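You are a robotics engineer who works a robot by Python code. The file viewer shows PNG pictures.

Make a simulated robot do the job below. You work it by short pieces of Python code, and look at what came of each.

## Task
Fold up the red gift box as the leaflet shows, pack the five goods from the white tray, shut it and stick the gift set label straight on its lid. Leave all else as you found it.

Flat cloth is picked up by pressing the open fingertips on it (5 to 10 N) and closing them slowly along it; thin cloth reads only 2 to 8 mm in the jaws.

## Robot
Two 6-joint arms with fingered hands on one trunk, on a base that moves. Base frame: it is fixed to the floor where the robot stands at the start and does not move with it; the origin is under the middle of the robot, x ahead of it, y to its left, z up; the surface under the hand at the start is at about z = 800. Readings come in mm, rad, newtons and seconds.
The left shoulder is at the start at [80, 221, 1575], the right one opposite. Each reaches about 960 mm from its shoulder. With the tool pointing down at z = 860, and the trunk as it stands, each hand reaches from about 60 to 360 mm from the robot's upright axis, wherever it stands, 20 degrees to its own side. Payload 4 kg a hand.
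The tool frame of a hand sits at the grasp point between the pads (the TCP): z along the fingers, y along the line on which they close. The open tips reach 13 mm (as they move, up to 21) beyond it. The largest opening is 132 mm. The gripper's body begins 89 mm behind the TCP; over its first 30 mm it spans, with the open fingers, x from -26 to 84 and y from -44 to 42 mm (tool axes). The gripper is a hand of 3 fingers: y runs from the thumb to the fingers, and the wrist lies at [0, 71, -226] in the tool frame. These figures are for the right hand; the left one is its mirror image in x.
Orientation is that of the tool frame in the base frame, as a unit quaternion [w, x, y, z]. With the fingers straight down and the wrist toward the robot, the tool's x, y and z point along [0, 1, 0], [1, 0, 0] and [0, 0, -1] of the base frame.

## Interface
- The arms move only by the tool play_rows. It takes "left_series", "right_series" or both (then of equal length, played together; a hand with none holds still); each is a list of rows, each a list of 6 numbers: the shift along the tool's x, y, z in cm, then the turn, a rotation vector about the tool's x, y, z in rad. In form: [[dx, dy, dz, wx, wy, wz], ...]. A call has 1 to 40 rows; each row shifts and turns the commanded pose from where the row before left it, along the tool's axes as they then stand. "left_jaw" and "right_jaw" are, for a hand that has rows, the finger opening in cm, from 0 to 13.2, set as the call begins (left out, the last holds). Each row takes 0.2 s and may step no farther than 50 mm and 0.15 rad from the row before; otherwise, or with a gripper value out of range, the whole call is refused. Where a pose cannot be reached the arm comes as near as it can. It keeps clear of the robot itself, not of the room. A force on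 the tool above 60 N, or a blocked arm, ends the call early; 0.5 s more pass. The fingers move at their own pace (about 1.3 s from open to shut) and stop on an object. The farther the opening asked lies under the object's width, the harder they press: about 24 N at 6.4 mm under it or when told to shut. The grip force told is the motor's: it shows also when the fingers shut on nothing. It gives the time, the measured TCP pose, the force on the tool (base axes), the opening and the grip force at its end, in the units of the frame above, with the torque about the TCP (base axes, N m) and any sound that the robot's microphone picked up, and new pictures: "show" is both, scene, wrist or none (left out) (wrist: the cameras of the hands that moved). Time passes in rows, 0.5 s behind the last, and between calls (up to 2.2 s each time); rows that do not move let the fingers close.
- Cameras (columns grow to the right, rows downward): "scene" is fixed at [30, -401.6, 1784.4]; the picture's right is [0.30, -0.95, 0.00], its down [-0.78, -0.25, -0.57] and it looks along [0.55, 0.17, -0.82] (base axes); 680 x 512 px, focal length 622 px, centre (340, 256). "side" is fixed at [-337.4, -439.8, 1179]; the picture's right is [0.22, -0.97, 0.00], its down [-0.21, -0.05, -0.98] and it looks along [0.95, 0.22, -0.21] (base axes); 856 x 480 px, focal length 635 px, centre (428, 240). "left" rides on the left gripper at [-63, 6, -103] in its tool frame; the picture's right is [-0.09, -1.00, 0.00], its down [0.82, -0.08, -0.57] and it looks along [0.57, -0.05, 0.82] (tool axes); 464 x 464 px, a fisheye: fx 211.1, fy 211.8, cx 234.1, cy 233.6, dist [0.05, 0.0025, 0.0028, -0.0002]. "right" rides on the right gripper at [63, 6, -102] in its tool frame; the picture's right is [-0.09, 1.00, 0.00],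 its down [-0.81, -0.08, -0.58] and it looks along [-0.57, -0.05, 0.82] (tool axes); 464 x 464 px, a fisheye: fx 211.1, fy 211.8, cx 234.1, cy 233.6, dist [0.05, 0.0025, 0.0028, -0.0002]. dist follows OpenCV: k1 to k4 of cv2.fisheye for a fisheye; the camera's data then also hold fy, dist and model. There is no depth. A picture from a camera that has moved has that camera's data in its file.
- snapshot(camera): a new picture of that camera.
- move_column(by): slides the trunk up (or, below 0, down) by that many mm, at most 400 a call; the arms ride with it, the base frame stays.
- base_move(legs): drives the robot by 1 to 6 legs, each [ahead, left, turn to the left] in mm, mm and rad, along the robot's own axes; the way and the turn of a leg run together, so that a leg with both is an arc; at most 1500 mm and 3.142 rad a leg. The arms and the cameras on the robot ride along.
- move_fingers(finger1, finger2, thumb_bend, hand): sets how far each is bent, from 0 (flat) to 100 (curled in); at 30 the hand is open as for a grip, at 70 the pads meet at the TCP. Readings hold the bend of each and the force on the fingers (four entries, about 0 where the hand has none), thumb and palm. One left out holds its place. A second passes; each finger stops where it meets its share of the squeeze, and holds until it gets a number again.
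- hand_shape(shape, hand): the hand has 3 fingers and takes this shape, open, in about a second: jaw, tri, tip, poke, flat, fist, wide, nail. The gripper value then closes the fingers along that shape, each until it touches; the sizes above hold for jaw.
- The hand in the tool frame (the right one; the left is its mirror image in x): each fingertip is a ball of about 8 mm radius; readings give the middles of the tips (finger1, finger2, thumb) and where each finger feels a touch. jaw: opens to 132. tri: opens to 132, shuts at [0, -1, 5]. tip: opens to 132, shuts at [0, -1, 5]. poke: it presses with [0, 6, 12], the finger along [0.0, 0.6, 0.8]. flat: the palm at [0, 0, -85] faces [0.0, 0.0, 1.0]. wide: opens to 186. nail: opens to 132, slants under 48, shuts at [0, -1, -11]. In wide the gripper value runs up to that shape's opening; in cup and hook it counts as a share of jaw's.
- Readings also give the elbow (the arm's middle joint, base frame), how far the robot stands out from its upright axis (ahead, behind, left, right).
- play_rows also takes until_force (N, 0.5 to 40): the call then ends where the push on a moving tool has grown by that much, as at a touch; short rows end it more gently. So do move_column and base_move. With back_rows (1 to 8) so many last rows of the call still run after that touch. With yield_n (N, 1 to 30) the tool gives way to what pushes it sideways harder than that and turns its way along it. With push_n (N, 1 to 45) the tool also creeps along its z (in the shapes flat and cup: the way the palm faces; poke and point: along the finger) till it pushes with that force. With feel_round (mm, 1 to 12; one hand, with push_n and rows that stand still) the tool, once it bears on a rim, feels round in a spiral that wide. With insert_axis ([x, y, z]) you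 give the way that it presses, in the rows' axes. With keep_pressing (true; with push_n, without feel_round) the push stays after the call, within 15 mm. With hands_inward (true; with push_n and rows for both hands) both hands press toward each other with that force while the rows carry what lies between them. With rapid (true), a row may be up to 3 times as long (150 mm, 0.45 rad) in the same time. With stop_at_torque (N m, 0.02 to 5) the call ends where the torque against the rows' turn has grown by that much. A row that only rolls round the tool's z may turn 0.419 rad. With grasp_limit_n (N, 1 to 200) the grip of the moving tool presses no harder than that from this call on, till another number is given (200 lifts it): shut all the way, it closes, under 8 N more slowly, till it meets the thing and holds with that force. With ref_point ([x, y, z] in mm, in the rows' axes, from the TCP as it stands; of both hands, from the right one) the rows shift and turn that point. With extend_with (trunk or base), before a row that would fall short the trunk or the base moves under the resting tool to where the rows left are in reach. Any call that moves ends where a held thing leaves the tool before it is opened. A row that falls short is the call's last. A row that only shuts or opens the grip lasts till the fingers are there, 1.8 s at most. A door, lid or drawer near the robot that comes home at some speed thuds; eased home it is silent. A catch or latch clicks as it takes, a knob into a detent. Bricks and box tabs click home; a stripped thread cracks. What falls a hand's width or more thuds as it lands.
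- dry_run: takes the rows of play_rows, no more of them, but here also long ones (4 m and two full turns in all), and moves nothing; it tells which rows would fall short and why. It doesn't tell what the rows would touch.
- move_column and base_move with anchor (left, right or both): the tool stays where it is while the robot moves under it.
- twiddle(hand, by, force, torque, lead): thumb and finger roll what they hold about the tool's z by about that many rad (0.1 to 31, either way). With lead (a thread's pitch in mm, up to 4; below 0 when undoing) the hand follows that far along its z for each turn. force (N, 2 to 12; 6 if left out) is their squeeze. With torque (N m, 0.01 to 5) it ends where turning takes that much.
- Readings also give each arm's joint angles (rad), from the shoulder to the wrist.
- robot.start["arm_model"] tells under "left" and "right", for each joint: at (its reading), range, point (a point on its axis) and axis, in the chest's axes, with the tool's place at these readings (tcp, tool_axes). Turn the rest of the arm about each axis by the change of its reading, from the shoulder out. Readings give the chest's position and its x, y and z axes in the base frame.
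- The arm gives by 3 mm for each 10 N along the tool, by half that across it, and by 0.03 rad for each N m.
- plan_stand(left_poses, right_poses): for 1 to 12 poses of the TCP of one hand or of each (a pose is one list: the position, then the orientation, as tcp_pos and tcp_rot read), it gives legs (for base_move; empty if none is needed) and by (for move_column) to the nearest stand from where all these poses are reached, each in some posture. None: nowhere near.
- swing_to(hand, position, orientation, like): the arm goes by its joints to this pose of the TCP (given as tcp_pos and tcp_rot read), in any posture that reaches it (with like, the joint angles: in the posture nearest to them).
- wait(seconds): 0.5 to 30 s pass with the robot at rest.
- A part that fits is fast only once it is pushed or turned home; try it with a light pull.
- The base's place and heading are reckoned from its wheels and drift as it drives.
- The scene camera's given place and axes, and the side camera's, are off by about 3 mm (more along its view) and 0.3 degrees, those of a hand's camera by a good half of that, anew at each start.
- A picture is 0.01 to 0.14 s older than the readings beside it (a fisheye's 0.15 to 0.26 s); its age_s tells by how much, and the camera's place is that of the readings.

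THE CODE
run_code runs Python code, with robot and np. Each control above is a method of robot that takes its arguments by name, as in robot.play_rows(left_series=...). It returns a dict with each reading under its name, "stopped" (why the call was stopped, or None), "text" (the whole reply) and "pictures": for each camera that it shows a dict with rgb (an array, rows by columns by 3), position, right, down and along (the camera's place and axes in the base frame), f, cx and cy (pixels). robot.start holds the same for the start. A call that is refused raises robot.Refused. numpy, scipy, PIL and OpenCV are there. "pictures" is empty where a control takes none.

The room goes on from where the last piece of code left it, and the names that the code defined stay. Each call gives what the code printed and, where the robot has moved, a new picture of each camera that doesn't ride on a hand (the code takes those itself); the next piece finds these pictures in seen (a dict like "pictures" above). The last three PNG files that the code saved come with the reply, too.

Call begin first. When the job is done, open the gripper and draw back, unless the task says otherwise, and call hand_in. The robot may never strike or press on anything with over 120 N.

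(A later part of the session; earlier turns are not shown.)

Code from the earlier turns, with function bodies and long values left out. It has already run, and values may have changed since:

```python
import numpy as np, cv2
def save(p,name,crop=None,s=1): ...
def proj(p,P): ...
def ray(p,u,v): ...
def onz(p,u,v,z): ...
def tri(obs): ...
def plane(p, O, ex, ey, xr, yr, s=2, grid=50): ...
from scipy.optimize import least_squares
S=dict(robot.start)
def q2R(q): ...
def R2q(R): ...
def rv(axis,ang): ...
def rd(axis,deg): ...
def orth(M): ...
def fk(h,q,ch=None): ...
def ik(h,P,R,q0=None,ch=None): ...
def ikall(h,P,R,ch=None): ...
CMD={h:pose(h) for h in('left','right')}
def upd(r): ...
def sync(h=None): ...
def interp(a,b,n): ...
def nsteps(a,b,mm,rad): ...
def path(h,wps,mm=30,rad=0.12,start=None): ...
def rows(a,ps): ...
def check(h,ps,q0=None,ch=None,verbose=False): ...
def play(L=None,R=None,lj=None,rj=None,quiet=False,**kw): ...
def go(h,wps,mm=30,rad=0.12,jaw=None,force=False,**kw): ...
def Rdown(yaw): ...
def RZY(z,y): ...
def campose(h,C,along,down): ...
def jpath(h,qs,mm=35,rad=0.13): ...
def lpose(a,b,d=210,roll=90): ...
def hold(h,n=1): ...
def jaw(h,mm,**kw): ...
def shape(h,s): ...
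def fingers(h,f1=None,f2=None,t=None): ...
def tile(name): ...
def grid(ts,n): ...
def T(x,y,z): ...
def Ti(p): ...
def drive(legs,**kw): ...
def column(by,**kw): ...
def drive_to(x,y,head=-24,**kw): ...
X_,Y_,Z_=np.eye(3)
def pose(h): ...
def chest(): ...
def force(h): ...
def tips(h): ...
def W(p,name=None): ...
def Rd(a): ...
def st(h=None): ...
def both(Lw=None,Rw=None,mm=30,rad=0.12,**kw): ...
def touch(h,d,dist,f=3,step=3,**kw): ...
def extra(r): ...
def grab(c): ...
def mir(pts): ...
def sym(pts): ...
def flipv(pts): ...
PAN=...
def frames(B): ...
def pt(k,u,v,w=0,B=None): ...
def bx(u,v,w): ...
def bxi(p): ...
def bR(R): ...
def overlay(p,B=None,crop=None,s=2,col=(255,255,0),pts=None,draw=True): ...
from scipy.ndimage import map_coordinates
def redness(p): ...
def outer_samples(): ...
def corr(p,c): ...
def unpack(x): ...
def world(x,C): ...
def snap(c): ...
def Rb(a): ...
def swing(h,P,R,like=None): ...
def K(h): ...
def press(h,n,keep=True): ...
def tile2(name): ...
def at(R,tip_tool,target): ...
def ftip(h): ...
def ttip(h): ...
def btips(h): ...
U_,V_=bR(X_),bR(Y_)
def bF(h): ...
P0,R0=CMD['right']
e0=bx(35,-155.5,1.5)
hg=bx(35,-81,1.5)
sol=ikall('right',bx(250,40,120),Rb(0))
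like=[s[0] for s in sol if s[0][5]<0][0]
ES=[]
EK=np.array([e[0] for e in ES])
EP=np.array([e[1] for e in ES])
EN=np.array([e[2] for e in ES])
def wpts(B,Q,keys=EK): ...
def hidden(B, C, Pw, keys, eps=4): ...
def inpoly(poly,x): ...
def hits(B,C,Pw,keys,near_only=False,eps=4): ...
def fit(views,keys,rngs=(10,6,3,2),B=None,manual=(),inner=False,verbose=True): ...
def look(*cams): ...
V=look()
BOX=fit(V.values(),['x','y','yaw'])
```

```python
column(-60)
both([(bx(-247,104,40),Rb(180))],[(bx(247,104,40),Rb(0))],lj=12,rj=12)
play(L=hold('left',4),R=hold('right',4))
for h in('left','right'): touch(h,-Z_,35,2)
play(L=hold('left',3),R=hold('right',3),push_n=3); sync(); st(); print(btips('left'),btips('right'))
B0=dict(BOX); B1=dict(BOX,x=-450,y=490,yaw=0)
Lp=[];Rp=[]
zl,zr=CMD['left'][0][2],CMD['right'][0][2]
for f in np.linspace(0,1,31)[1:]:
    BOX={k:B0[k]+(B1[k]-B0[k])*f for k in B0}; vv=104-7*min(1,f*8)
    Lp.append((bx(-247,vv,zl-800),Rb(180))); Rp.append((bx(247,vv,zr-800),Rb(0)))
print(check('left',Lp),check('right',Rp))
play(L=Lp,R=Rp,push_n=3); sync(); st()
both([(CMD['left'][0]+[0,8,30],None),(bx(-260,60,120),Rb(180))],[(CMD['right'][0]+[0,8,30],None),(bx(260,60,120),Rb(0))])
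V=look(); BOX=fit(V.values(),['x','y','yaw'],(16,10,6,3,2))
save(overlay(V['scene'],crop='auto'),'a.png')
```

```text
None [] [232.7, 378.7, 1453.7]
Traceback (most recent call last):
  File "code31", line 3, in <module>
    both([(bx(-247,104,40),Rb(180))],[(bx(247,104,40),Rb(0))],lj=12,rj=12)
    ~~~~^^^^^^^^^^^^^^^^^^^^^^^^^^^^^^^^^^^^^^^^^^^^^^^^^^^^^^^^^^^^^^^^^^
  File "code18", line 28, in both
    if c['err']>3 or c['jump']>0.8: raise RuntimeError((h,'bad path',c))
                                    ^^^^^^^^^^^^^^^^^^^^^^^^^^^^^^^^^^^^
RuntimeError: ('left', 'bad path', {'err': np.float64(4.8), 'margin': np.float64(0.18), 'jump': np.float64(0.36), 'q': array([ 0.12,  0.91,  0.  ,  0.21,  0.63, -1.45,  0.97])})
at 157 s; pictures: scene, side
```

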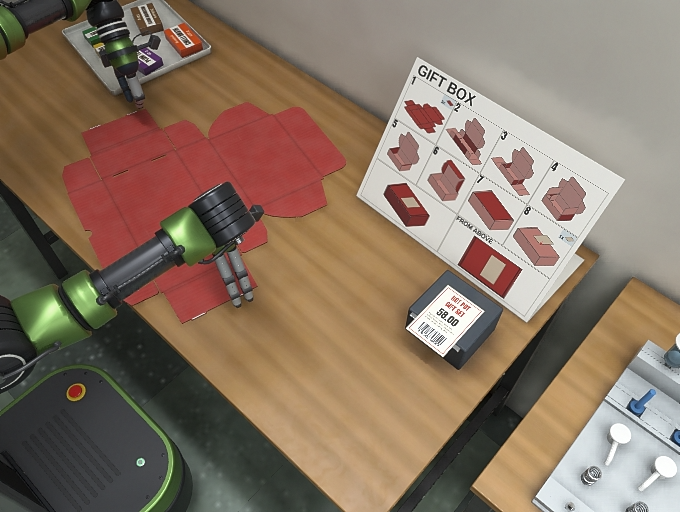

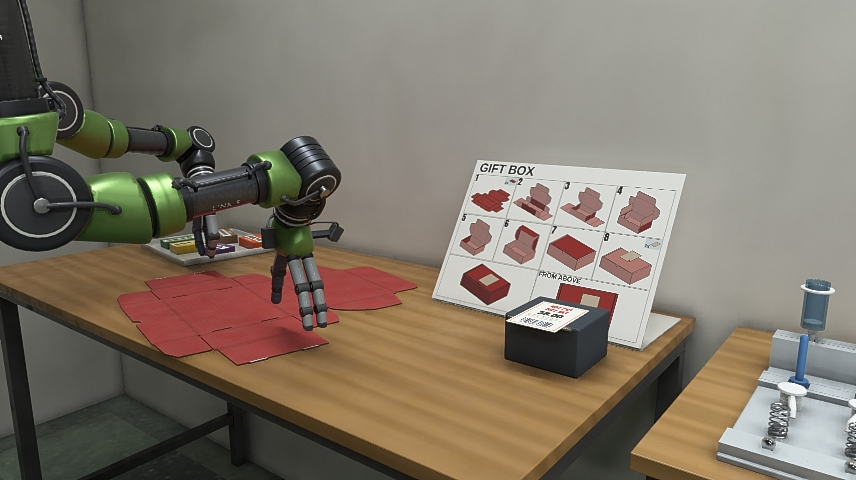

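```python
both([(bx(-247,110,40),Rb(215))],[(bx(247,104,40),Rb(0))],lj=12,rj=12)
play(L=hold('left',4),R=hold('right',4))
for h in('left','right'): touch(h,-Z_,35,2)
play(L=hold('left',3),R=hold('right',3),push_n=3); sync(); st(); print(btips('left'),btips('right'))
B0=dict(BOX); B1=dict(BOX,x=-450,y=490,yaw=0)
Lp=[];Rp=[]
zl,zr=CMD['left'][0][2],CMD['right'][0][2]
for f in np.linspace(0,1,31)[1:]:
    BOX={k:B0[k]+(B1[k]-B0[k])*f for k in B0}; vv=104-7*min(1,f*8)
    Lp.append((bx(-247,vv+5.5,zl-800),Rb(215))); Rp.append((bx(247,vv,zr-800),Rb(0)))
print(check('left',Lp),check('right',Rp))
play(L=Lp,R=Rp,push_n=3); sync(); st()
both([(CMD['left'][0]+[0,8,30],None),(bx(-260,60,120),Rb(200))],[(CMD['right'][0]+[0,8,30],None),(bx(260,60,120),Rb(0))])
V=look(); BOX=fit(V.values(),['x','y','yaw'],(16,10,6,3,2))
save(overlay(V['scene'],crop='auto'),'a.png')
```

```text
>> stopped in row 11 (left hand): the force on the tool changed by as much as was asked; the commanded pose now lies on the row's line, as far along as the tool got []
  >> stopped in row 10 (right hand): the force on the tool changed by as much as was asked; the commanded pose now lies on the row's line, as far along as the tool got []
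left P [-665.81  733.51  814.2 ] dP [0. 0. 0.] dR 0.0 F [ 0.65 -0.48  4.6 ] gap 13.5 ff [1.5, 0.0, 0.1, 0.0, 3.2, 0.1] q [ 0.13  0.68  0.    0.56  0.75 -1.2   1.49]
right P [-191.23  582.92  813.9 ] dP [0. 0. 0.] dR 0.0 F [-1.3  -0.03  3.2 ] gap 11.3 ff [0.7, 0.2, 0.1, 0.0, 2.3, 0.0] q [ 0.22  0.16  0.    1.38  0.7  -1.5   1.6 ]
[[-267.45  113.3     9.5 ]
 [-254.36   93.66    9.53]
 [-236.54  119.22   10.49]] [[262.68 114.96   8.57]
 [262.52  91.16   8.78]
 [233.56 103.44   9.83]]
{'err': np.float64(0.0), 'margin': np.float64(0.56), 'jump': np.float64(0.07), 'q': array([ 0.22,  0.13,  0.  ,  1.41,  0.66, -1.3 ,  1.86])} {'err': np.float64(0.0), 'margin': np.float64(0.36), 'jump': np.float64(0.03), 'q': array([ 0.19,  0.24,  0.  ,  1.27,  0.69, -1.64,  1.38])}
left P [-696.12  592.37  813.2 ] dP [0. 0. 0.] dR 0.0 F [ 0.53 -0.2   3.  ] gap 13.2 ff [0.0, 0.8, 0.1, 0.0, 2.1, 0.0] q [ 0.22  0.11  0.    1.44  0.66 -1.3   1.86]
right P [-203.31  585.97  814.3 ] dP [0. 0. 0.] dR 0.0 F [1.26 1.11 3.  ] gap 11.2 ff [0.0, 0.3, 0.0, 0.0, 2.1, 0.0] q [ 0.19  0.22  0.    1.3   0.69 -1.66  1.39]
fit {'x': (-445.5, 0.3), 'y': (491.5, 0.2), 'yaw': (0.3, 0.0)} n [194, 138, 142, 88] med 0.32
crop (2, 84, 327, 353) 4.0
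at 175 s; pictures: scene, side, a.png
```

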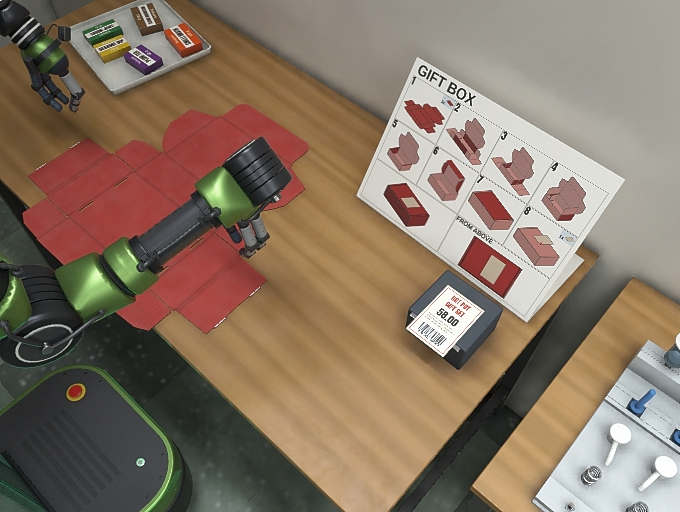

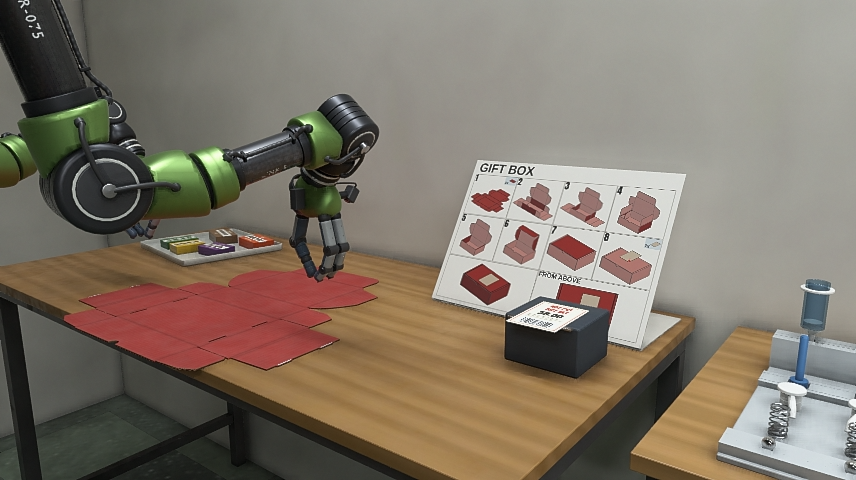

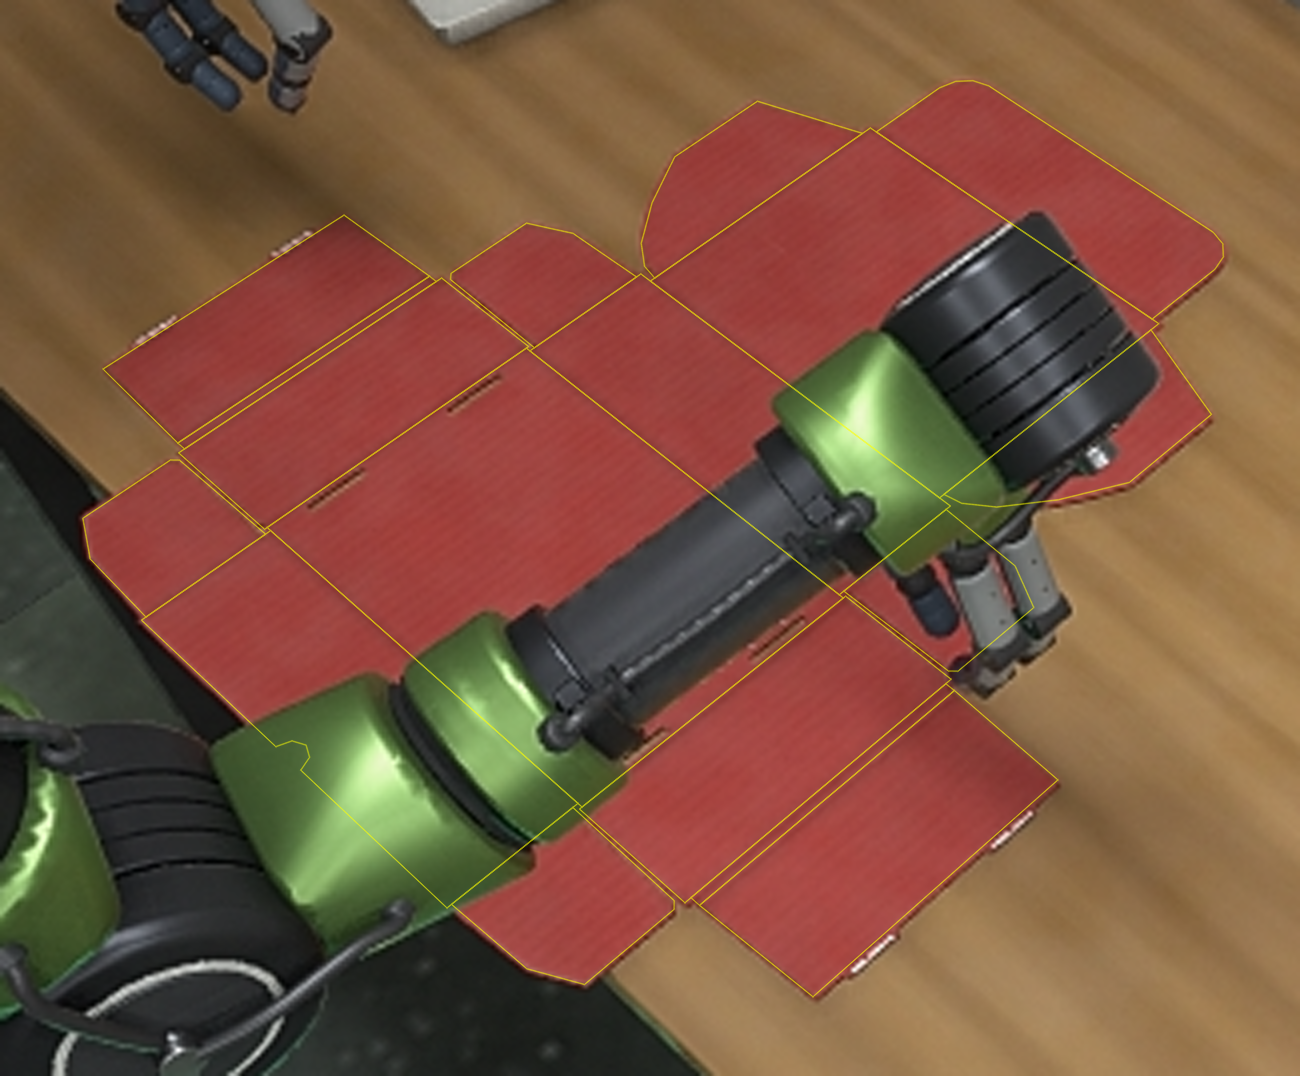

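```python
column(80)
U_,V_=bR(X_),bR(Y_)
TH60=np.array([0,-39.4,3.6])
def front_pose(ang,u=45,r=58,off=10.,tilt=None,tip=TH60):
    a=np.radians(ang); d=np.array([-np.cos(a),np.sin(a)]); n=np.array([np.sin(a),np.cos(a)])
    c=np.array([-81,1.5])+r*d-off*n
    tilt=np.interp(ang,[0,90,150],[58,35,22]) if tilt is None else tilt
    return at(bR(rd(X_,tilt)@Rd(90)),tip,bx(u,c[0],c[1]))
p0=front_pose(0,r=100,off=16)
print(p0[0]); sol=ikall('right',p0[0]+[0,0,100],p0[1]); print(sol)
q0=[s[0] for s in sol if s[0][5]<0][0]
print(check('right',[p0]+[front_pose(a) for a in range(0,151,15)],q0,verbose=True))
print(check('left',path('left',[(bx(-125,25,40),Rb(180)),(bx(-125,25,15),Rb(180))])))
```

```text
None [] [232.0, 379.5, 1535.2]
[-399.52  328.63  820.82]
[(array([-1.34, -0.51,  0.  ,  1.93, -0.31, -1.35,  1.39]), np.float64(2.37862328905935e-13), np.float64(0.5275274059413406)), (array([-1.34, -0.51,  0.  ,  1.93,  2.83,  1.35, -1.75]), np.float64(3.9181375395259654e-13), np.float64(0.03162969675525229))]
[-399.52  328.63  820.82] [-1.34 -0.41  0.    1.55 -0.34 -1.09  1.48] 0.0 0.53
[-399.76  370.63  826.82] [-1.13 -0.38  0.    1.55 -0.32 -1.06  1.27] 0.0 0.74
[-399.77  372.33  840.9 ] [-1.07 -0.39  0.    1.64 -0.24 -1.13  1.15] 0.0 0.76
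[-399.8   377.95  854.47] [-0.99 -0.39  0.    1.71 -0.16 -1.22  1.03] 0.0 0.76
[-399.85  387.23  866.5 ] [-0.91 -0.38  0.    1.76 -0.09 -1.32  0.92] 0.0 0.69
[-399.93  399.67  876.08] [-0.82 -0.34  0.    1.79 -0.03 -1.41  0.82] 0.0 0.59
[-400.01  414.56  882.45] [-0.74 -0.3   0.    1.79  0.02 -1.51  0.73] 0.0 0.5
[-400.11  431.01  885.05] [-0.67 -0.24  0.    1.77  0.06 -1.6   0.66] 0.0 0.41
[-400.2   447.76  883.91] [-0.61 -0.18  0.    1.72  0.08 -1.66  0.6 ] 0.0 0.34
[-400.3   464.04  878.69] [-0.56 -0.11  0.    1.65  0.11 -1.71  0.56] 0.0 0.3
[-400.38  478.84  869.65] [-0.52 -0.04  0.    1.56  0.13 -1.74  0.52] 0.0 0.26
[-400.45  491.21  857.26] [-0.49  0.02  0.    1.45  0.15 -1.76  0.49] 0.0 0.25
{'err': np.float64(0.0), 'margin': np.float64(0.25), 'jump': np.float64(0.38), 'q': array([-0.49,  0.02,  0.  ,  1.45,  0.15, -1.76,  0.49])}
{'err': np.float64(0.0), 'margin': np.float64(0.29), 'jump': np.float64(0.1), 'q': array([-0.05,  0.06,  0.  ,  1.26,  0.72, -1.34,  1.45])}
at 177 s; pictures: scene, side
```

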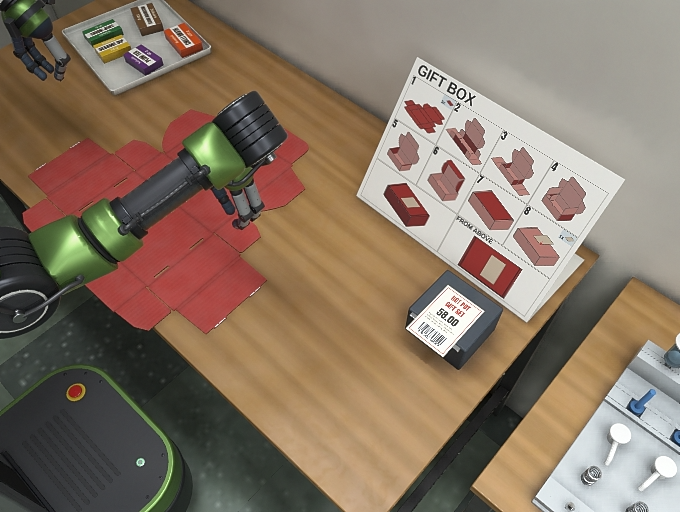

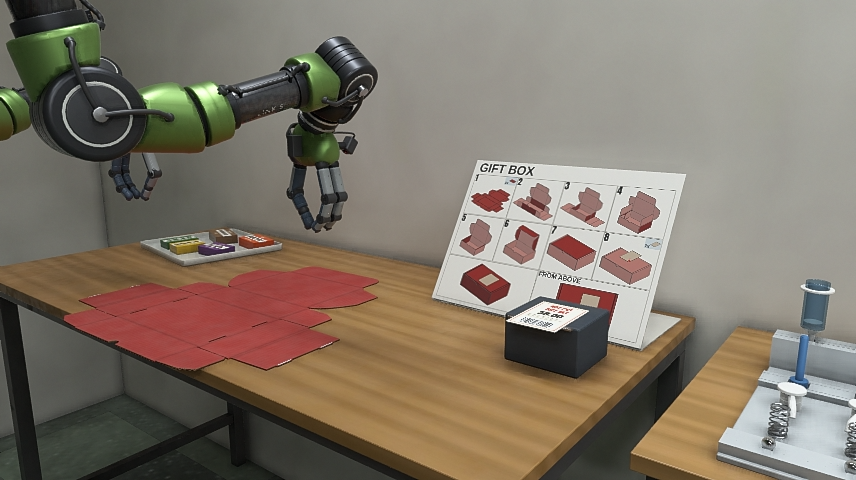

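```python
go('left',[(bx(-125,25,50),Rb(180))],jaw=125); play(L=hold('left',2)); touch('left',-Z_,45,2); press('left',12); st('left')
go('right',[(p0[0]+[60,20,130],p0[1]),(p0[0]+[0,0,60],p0[1]),p0],jaw=60); st('right')
go('right',[front_pose(0,off=16)],mm=10); print(btips('right'))
for a0,a1 in[(0,15),(15,30),(30,45)]:
    play(R=[front_pose(a) for a in np.linspace(a0,a1,5)[1:]]+[front_pose(a1)]*2); print(a1,btips('right')[2],bF('right'),S['right_finger forces'],bF('left'))
V=look(); BOX['F']=45; BOX=fit(V.values(),['x','y','yaw','F'])
save(overlay(V['right'],s=2.5),'a.png'); save(overlay(V['side'],crop='auto'),'b.png')
```

```text
>> stopped in row 14 (left hand): the force on the tool changed by as much as was asked; the commanded pose now lies on the row's line, as far along as the tool got []
left P [-570.03  518.14  814.2 ] dP [0. 0. 0.] dR 0.0 F [ 0.09 -2.91 11.8 ] gap 124.7 ff [6.9, 1.4, 0.0, 0.1, 4.2, 0.0] q [-0.05  0.06  0.    1.26  0.72 -1.33  1.46]
right P [-398.65  328.67  822.2 ] dP [0.87 0.04 1.38] dR 0.006 F [-0.79  0.3  -0.1 ] gap 59.9 ff [0.0, 0.0, 0.0, 0.1, 0.0, 0.0] q [-1.36 -0.41  0.    1.56 -0.35 -1.1   1.5 ]
[[  33.66  -97.13   51.95]
 [  57.15  -95.87   50.95]
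 [  46.12 -138.39  -12.47]]
15 [  45.99 -141.51    7.69] [-0.59 -0.15 -3.5 ] [0.0, 0.1, 0.1, 0.1, 3.2, 0.0] [ 0.69 -0.57 12.9 ]
30 [  46.14 -137.13   23.85] [ 0.73 -2.41 -3.3 ] [0.0, 0.0, 0.0, 0.0, 4.0, 0.1] [ 0.58 -0.07 11.6 ]
45 [  47.54 -130.92   36.69] [ 1.73 -3.94 -3.7 ] [0.0, 0.0, 0.0, 0.0, 5.0, 0.0] [-0.42  0.47 11.8 ]
fit {'x': (-446.2, 0.3), 'y': (496.2, 0.3), 'yaw': (1.0, 0.1), 'F': (34.8, 0.3)} n [157, 90, 12, 86] med 0.45
crop (49, 245, 398, 387) 3.7
at 195 s; pictures: scene, side, a.png, b.png
```

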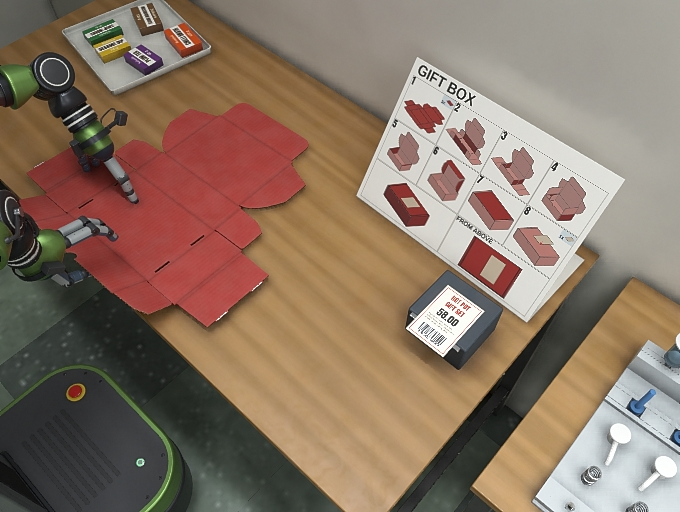

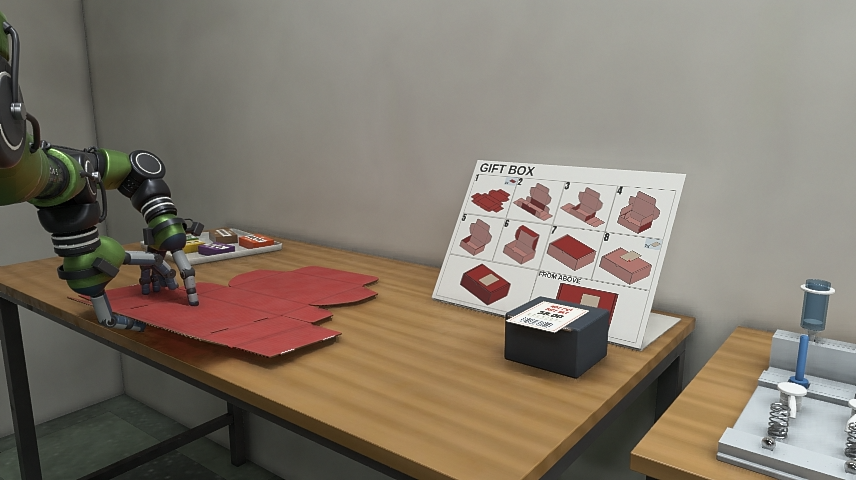

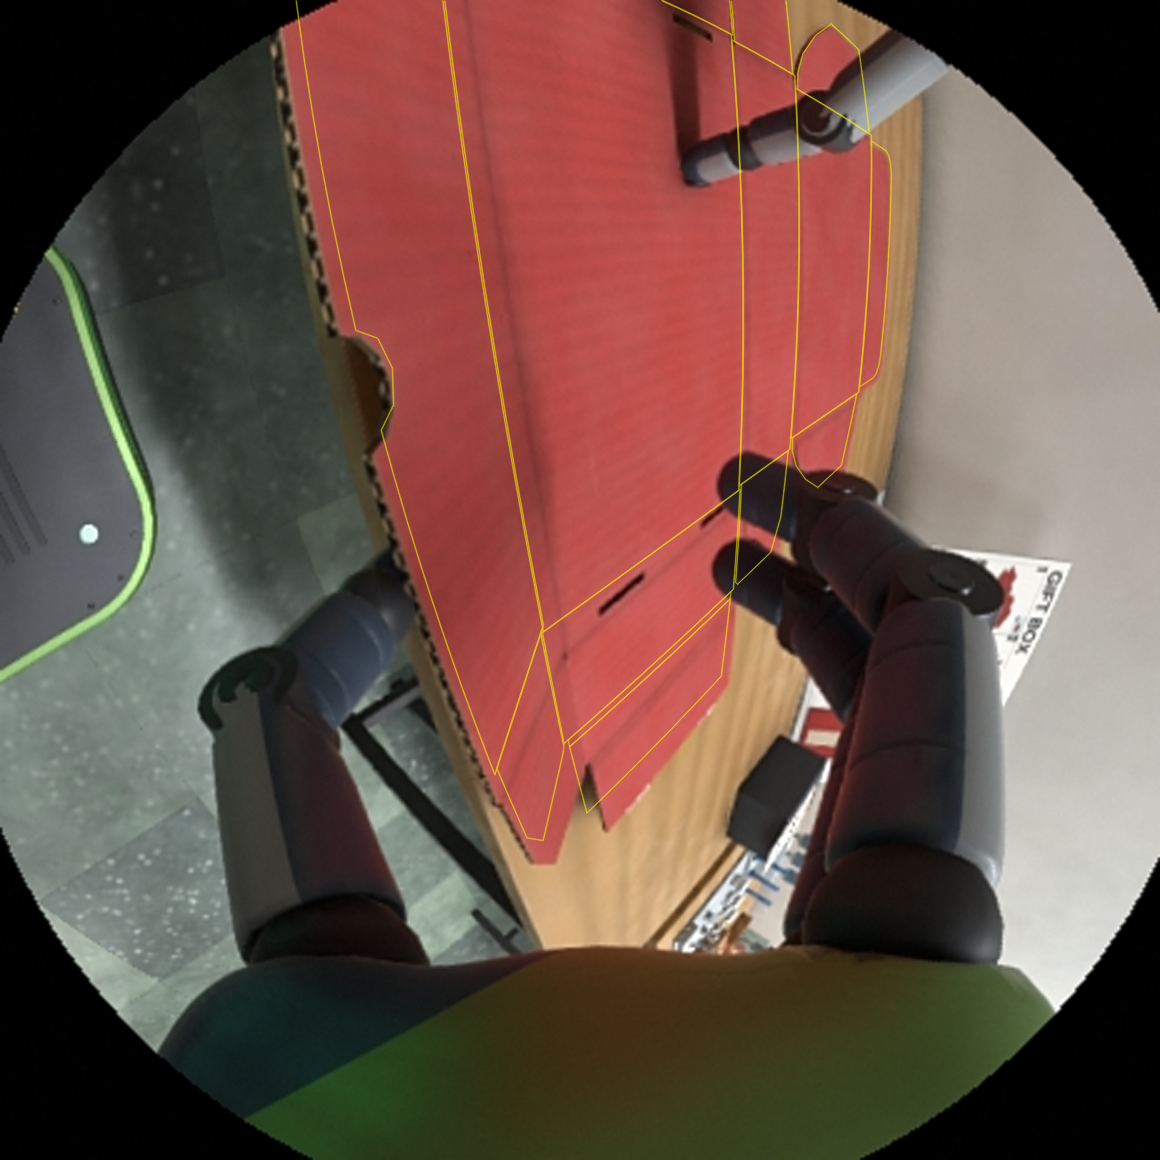

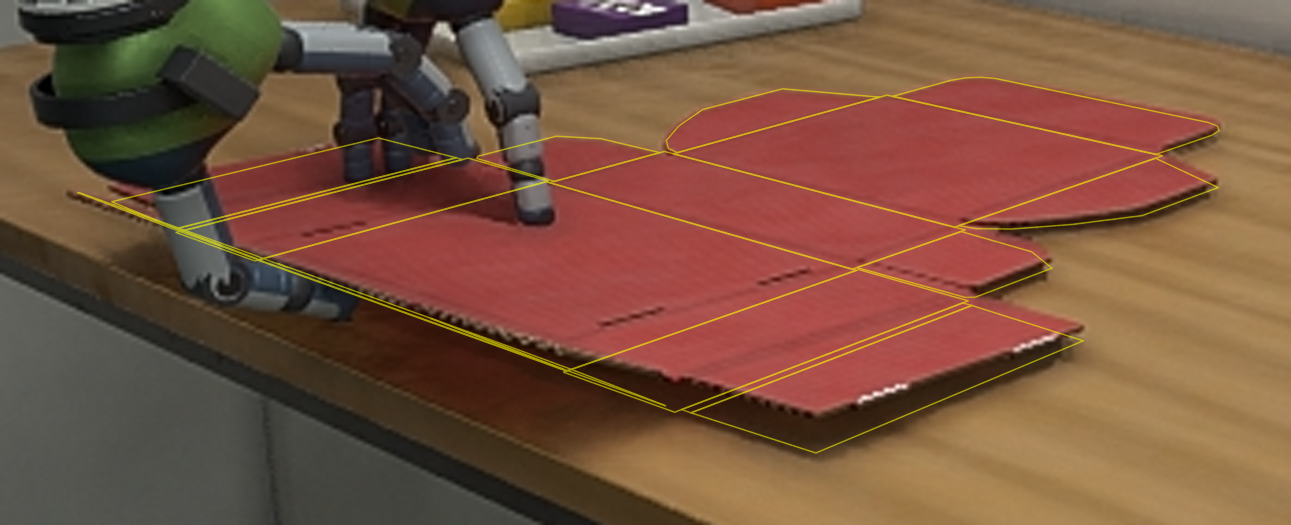

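```python
BOX.update(F=0)
play(R=[front_pose(a) for a in np.linspace(45,0,10)[1:]]+[front_pose(0,off=14)]); print(bF('right'),S['right_finger forces'])
sync('left'); go('left',[(CMD['left'][0]+[0,0,15],None)])
V=look(); BOX['F']=10; BOX=fit(V.values(),['x','y','yaw','F','B'])
save(overlay(V['right'],s=2.5),'a.png'); save(overlay(V['side'],crop='auto'),'b.png')
```

```text
[-0.11 -0.26 -0.2 ] [0.1, 0.0, 0.0, 0.0, 0.0, 0.0]
fit {'x': (-445.5, 0.2), 'y': (494.4, 0.2), 'yaw': (0.9, 0.1), 'F': (7.4, 0.3), 'B': (-0.2, 0.1)} n [200, 109, 79, 100] med 0.32
crop (44, 246, 397, 388) 3.7
at 199 s; pictures: scene, side, a.png, b.png
```

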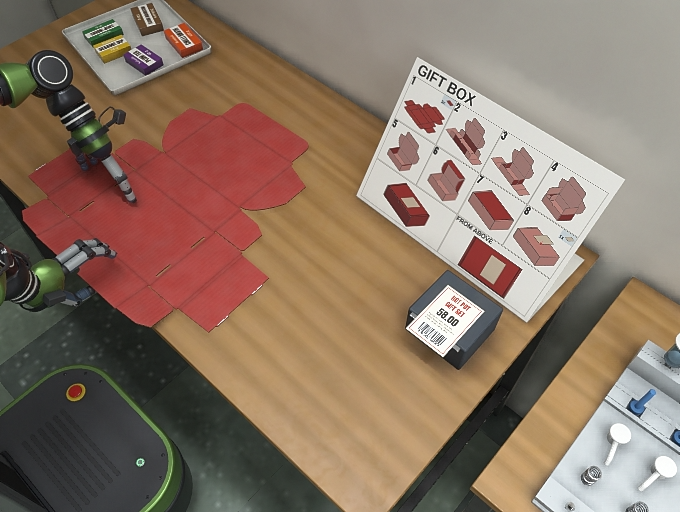

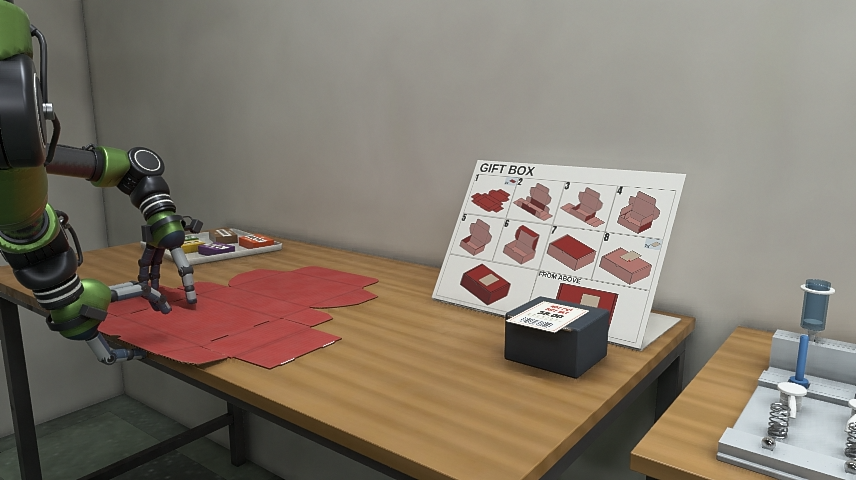

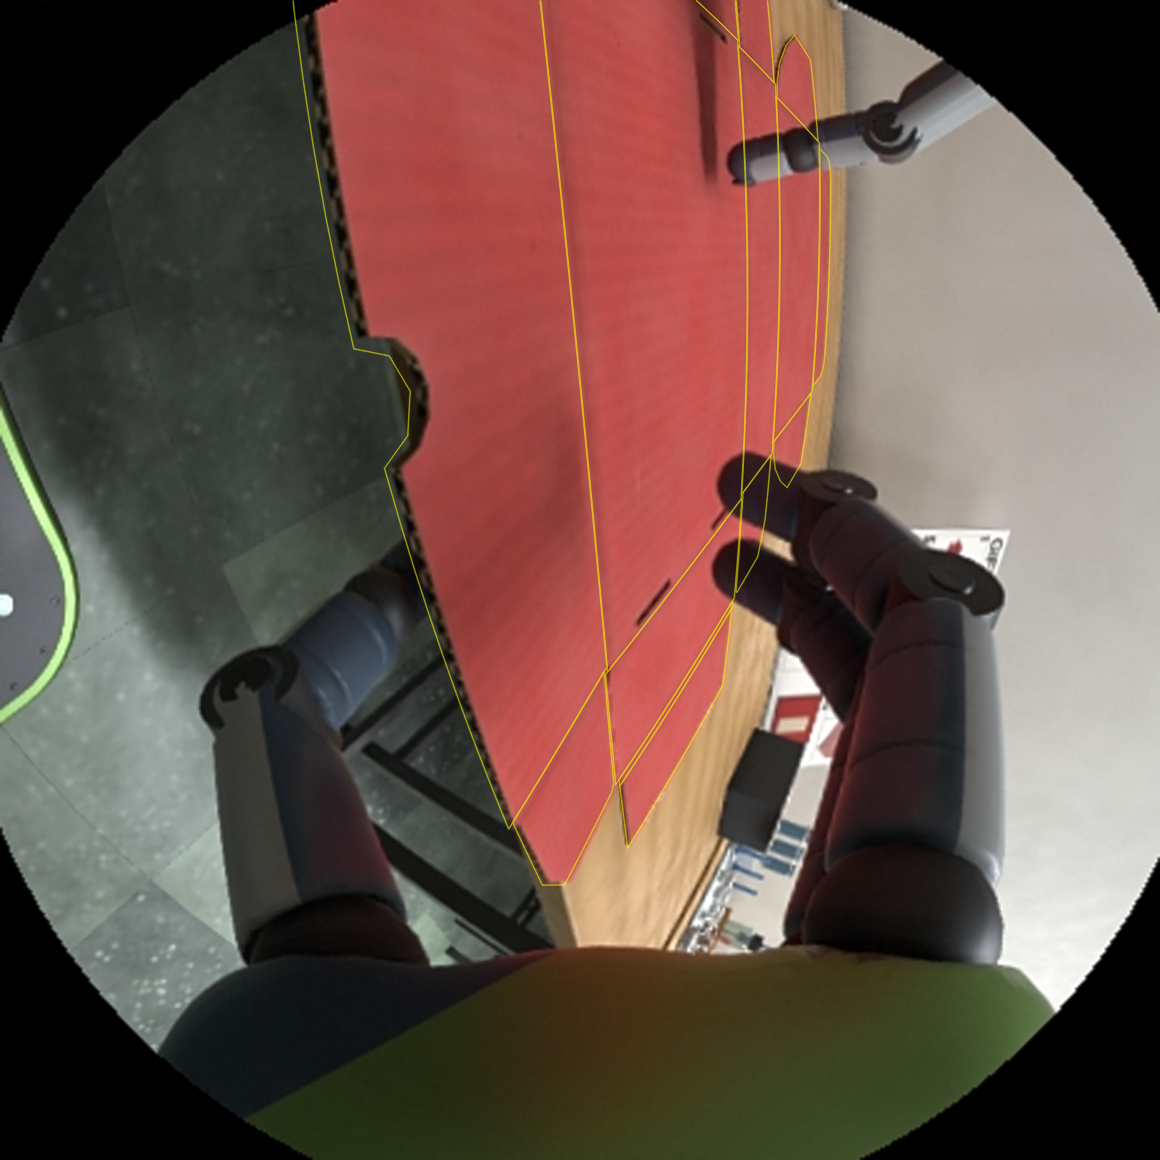

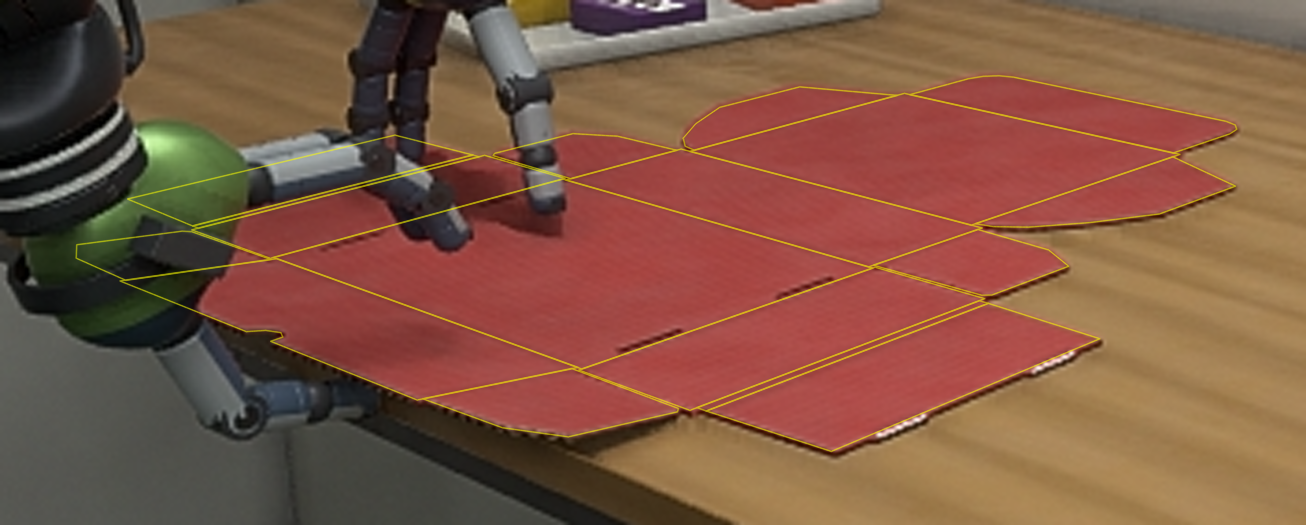

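```python
U_,V_=bR(X_),bR(Y_)
go('left',[(bx(-120,0,28),Rb(180))]); touch('left',-Z_,25,2); press('left',22); st('left')
for a0,a1 in[(0,15),(15,30),(30,45),(45,60),(60,75),(75,90)]:
    play(R=[front_pose(a,r=60) for a in np.linspace(a0,a1,4)[1:]]+[front_pose(a1,r=60)]*2); print(a1,btips('right')[2],bF('right'),S['right_finger forces'],bF('left'),pose('left')[0])
V=look(); BOX['F']=90; BOX=fit(V.values(),['x','y','yaw','F'])
save(overlay(V['right'],s=2.5),'a.png')
for a0,a1 in[(90,80),(80,70),(70,60),(60,50),(50,40)]:
    play(R=[front_pose(a,r=60) for a in np.linspace(a0,a1,3)[1:]]+[front_pose(a1,r=60)]*2); print(a1,btips('right')[2],bF('right'),S['right_finger forces'])
V=look(); BOX['F']=60; BOX=fit(V.values(),['x','y','yaw','F'],(16,10,6,3,2))
save(overlay(V['scene'],crop='auto'),'b.png'); save(overlay(V['side'],crop='auto'),'c.png')
```

```text
>> stopped in row 5 (left hand): the force on the tool changed by as much as was asked; the commanded pose now lies on the row's line, as far along as the tool got []
left P [-566.16  492.5   813.7 ] dP [0. 0. 0.] dR 0.0 F [-0.82 -3.32 22.  ] gap 124.6 ff [5.4, 6.5, 0.0, 0.1, 9.5, 0.1] q [-0.07 -0.01  0.    1.33  0.72 -1.33  1.48]
15 [  44.75 -142.82    8.49] [ 0.55 -0.53 -1.5 ] [0.0, 0.1, 0.0, 0.0, 2.4, 0.0] [-0.06 -4.7  21.  ] [-565.62  492.74  814.7 ]
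30 [  46.39 -140.41   25.03] [-0.7  -0.41 -5.6 ] [0.0, 0.0, 0.0, 0.1, 4.8, 0.1] [ 0.86 -3.55 21.3 ] [-565.79  492.88  814.5 ]
45 [  44.73 -133.     38.07] [ 0.52 -0.97 -5.3 ] [0.0, 0.0, 0.0, 0.0, 5.4, 0.0] [-0.11 -2.55 20.8 ] [-566.09  493.08  814.7 ]
60 [  46.09 -121.96   50.47] [-1.28 -1.85 -4.6 ] [0.1, 0.0, 0.0, 0.0, 4.8, 0.1] [ 0.98 -1.54 22.3 ] [-565.53  493.77  814.3 ]
75 [  45.55 -107.5    59.07] [ 1.19 -4.06 -3.7 ] [0.0, 0.0, 0.1, 0.1, 4.2, 0.0] [-0.03 -1.21 21.9 ] [-565.3   493.76  814.  ]
90 [ 45.06 -93.61  64.09] [ 1.09 -3.34 -1.1 ] [0.0, 0.0, 0.0, 0.0, 3.8, 0.0] [ 1.24 -1.64 21.7 ] [-565.34  493.85  814.  ]
fit {'x': (-444.8, 0.4), 'y': (496.4, 0.2), 'yaw': (1.3, 0.0), 'F': (81.8, 0.6)} n [169, 154, 15, 118] med 0.32
80 [  45.51 -102.27   63.01] [-0.91 -2.76 -1.  ] [0.0, 0.0, 0.0, 0.0, 2.4, 0.0]
70 [  46.37 -113.15   57.1 ] [-0.52 -1.08 -1.  ] [0.0, 0.0, 0.1, 0.1, 1.4, 0.0]
60 [  44.11 -120.13   49.96] [ 0.61 -0.94 -0.8 ] [0.1, 0.1, 0.0, 0.0, 0.7, 0.1]
50 [  44.14 -128.07   42.67] [1.61 0.56 0.2 ] [0.0, 0.0, 0.1, 0.1, 0.0, 0.1]
40 [  44.85 -134.06   34.26] [-0.21  0.24  0.1 ] [0.0, 0.0, 0.0, 0.1, 0.0, 0.0]
fit {'x': (-446.2, 0.4), 'y': (497.3, 0.3), 'yaw': (1.3, 0.1), 'F': (54.1, 0.5)} n [209, 121, 28, 179] med 0.47
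crop (4, 82, 327, 349) 4.0
crop (55, 246, 397, 387) 3.8
at 217 s; pictures: scene, side, a.png, b.png, c.png
```

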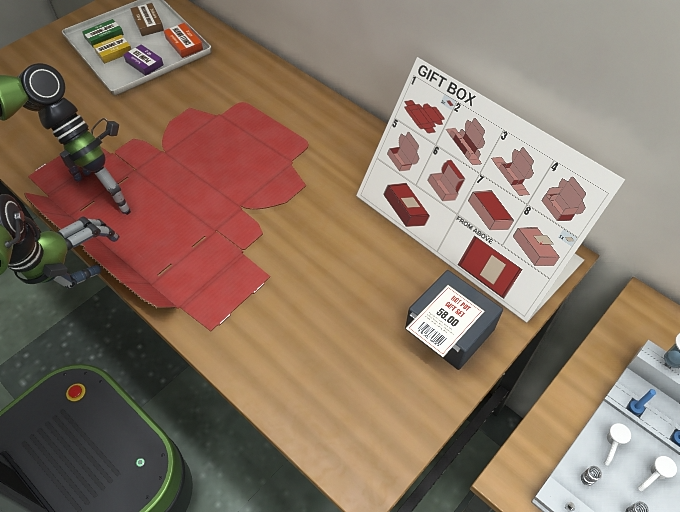

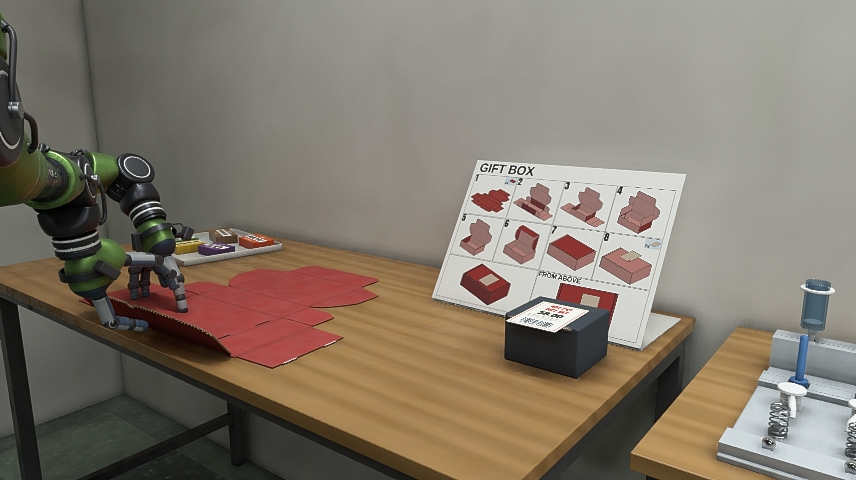

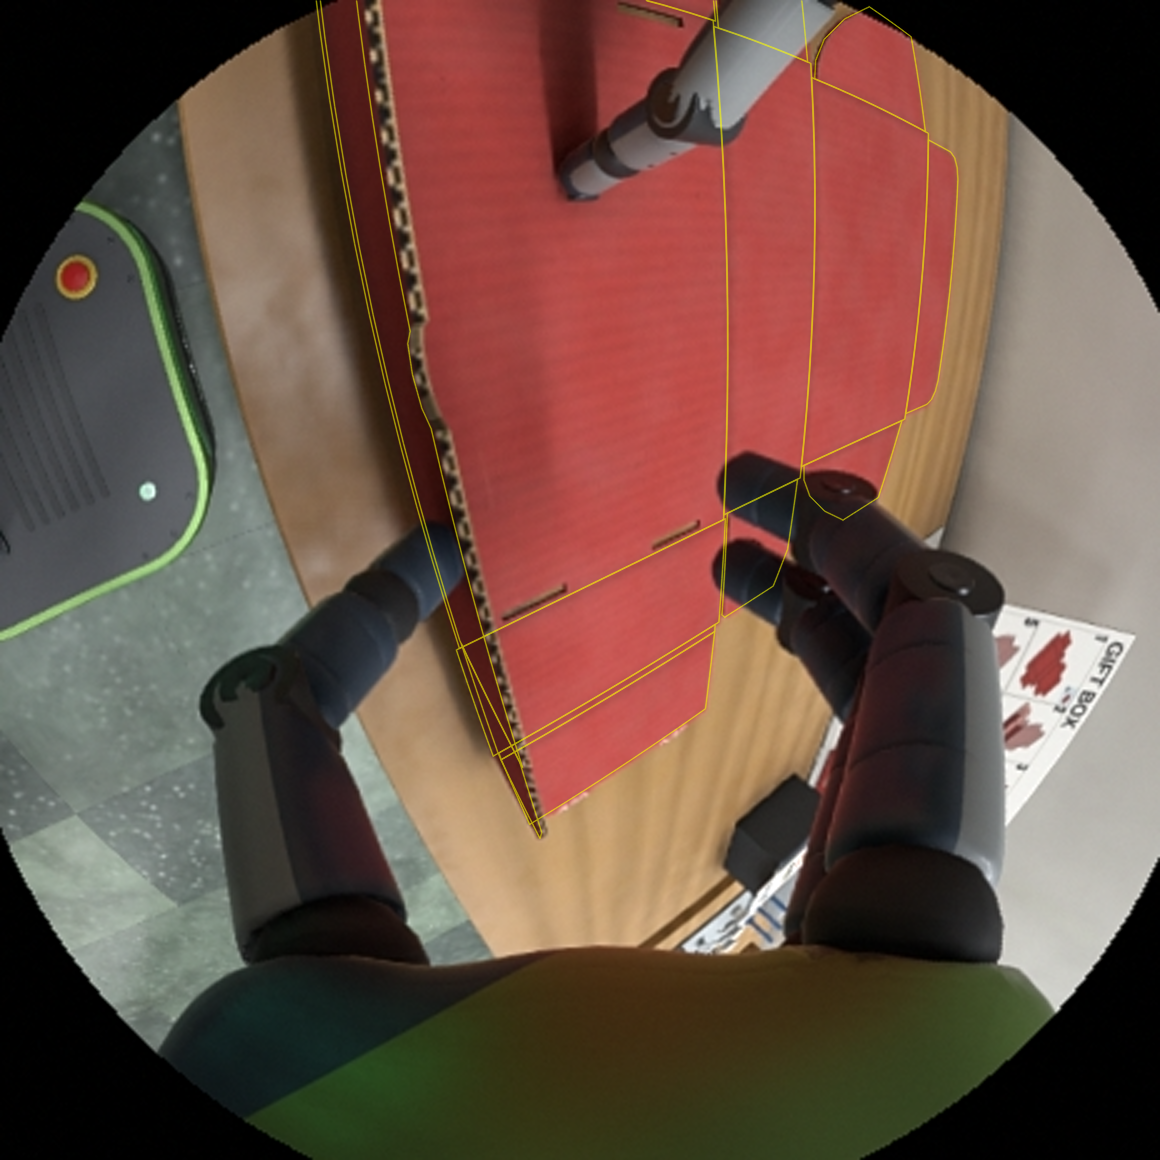

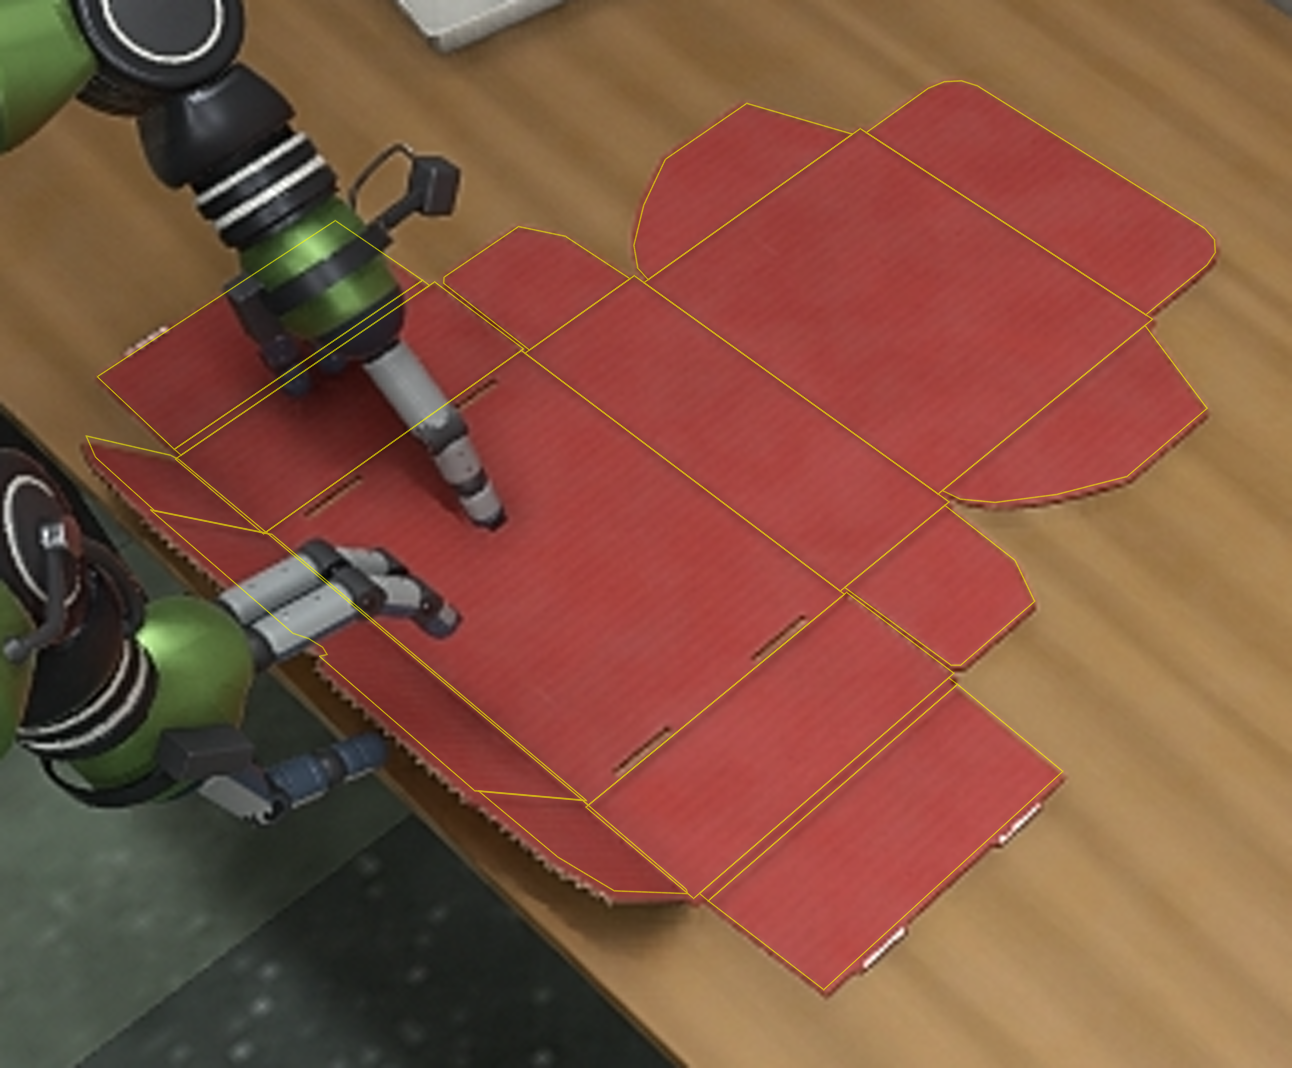

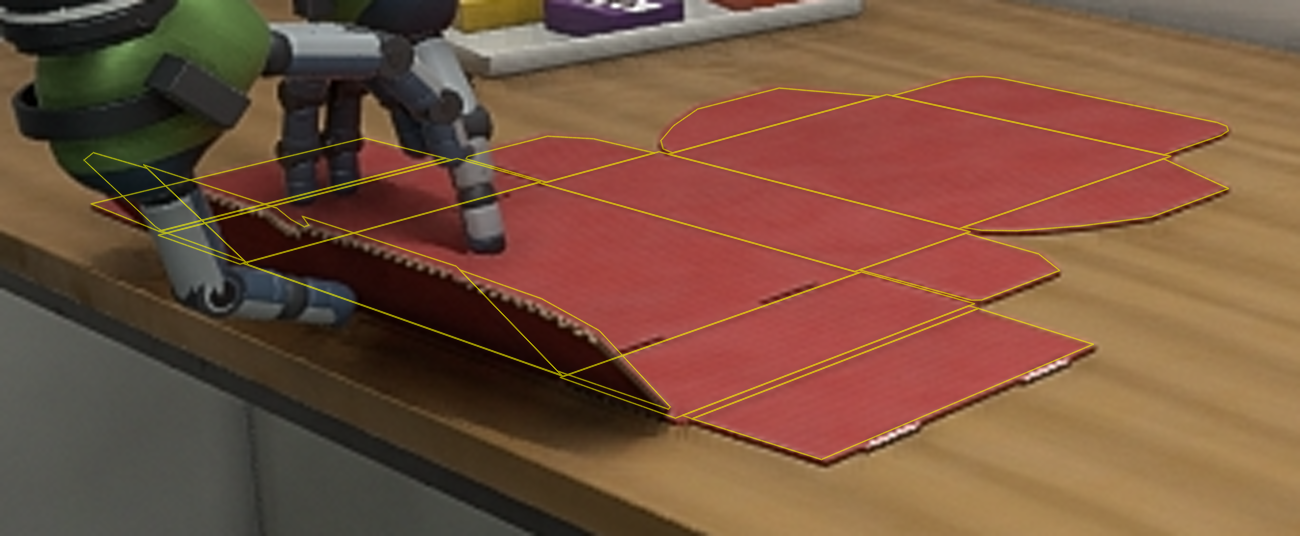

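```python
U_,V_=bR(X_),bR(Y_)
for a0,a1 in[(40,90),(90,105),(105,120)]:
    play(R=[front_pose(a,r=60) for a in np.linspace(a0,a1,int((a1-a0)/5)+1)[1:]]+[front_pose(a1,r=60)]*2); print(a1,btips('right')[2],bF('right'),S['right_finger forces'])
V=look(); BOX['F']=118; BOX=fit(V.values(),['x','y','yaw','F'])
save(overlay(V['right'],s=2.5),'a.png')
play(R=[front_pose(a,r=60) for a in np.linspace(120,65,12)[1:]])
V=look(); BOX['F']=85; BOX=fit(V.values(),['x','y','yaw','F'],(16,10,6,3,2))
save(overlay(V['right'],s=2.5),'b.png'); save(overlay(V['side'],crop='auto'),'c.png')
```

```text
90 [ 45.07 -92.1   62.45] [ 0.16 -4.27 -2.3 ] [0.0, 0.0, 0.1, 0.0, 3.6, 0.0]
105 [ 44.68 -76.74  63.48] [ 0.42 -4.38 -2.  ] [0.0, 0.1, 0.0, 0.0, 3.7, 0.0]
120 [ 46.68 -61.74  59.4 ] [-0.42 -4.95  0.  ] [0.0, 0.0, 0.0, 0.1, 4.0, 0.1]
fit {'x': (-445.2, 0.3), 'y': (497.2, 0.2), 'yaw': (1.5, 0.0), 'F': (116.8, 0.2)} n [216, 209, 32, 147] med 0.35
fit {'x': (-446.0, 0.4), 'y': (497.2, 0.2), 'yaw': (1.5, 0.1), 'F': (73.9, 0.5)} n [197, 139, 26, 114] med 0.33
crop (58, 246, 397, 387) 3.8
at 224 s; pictures: scene, side, a.png, b.png, c.png
```

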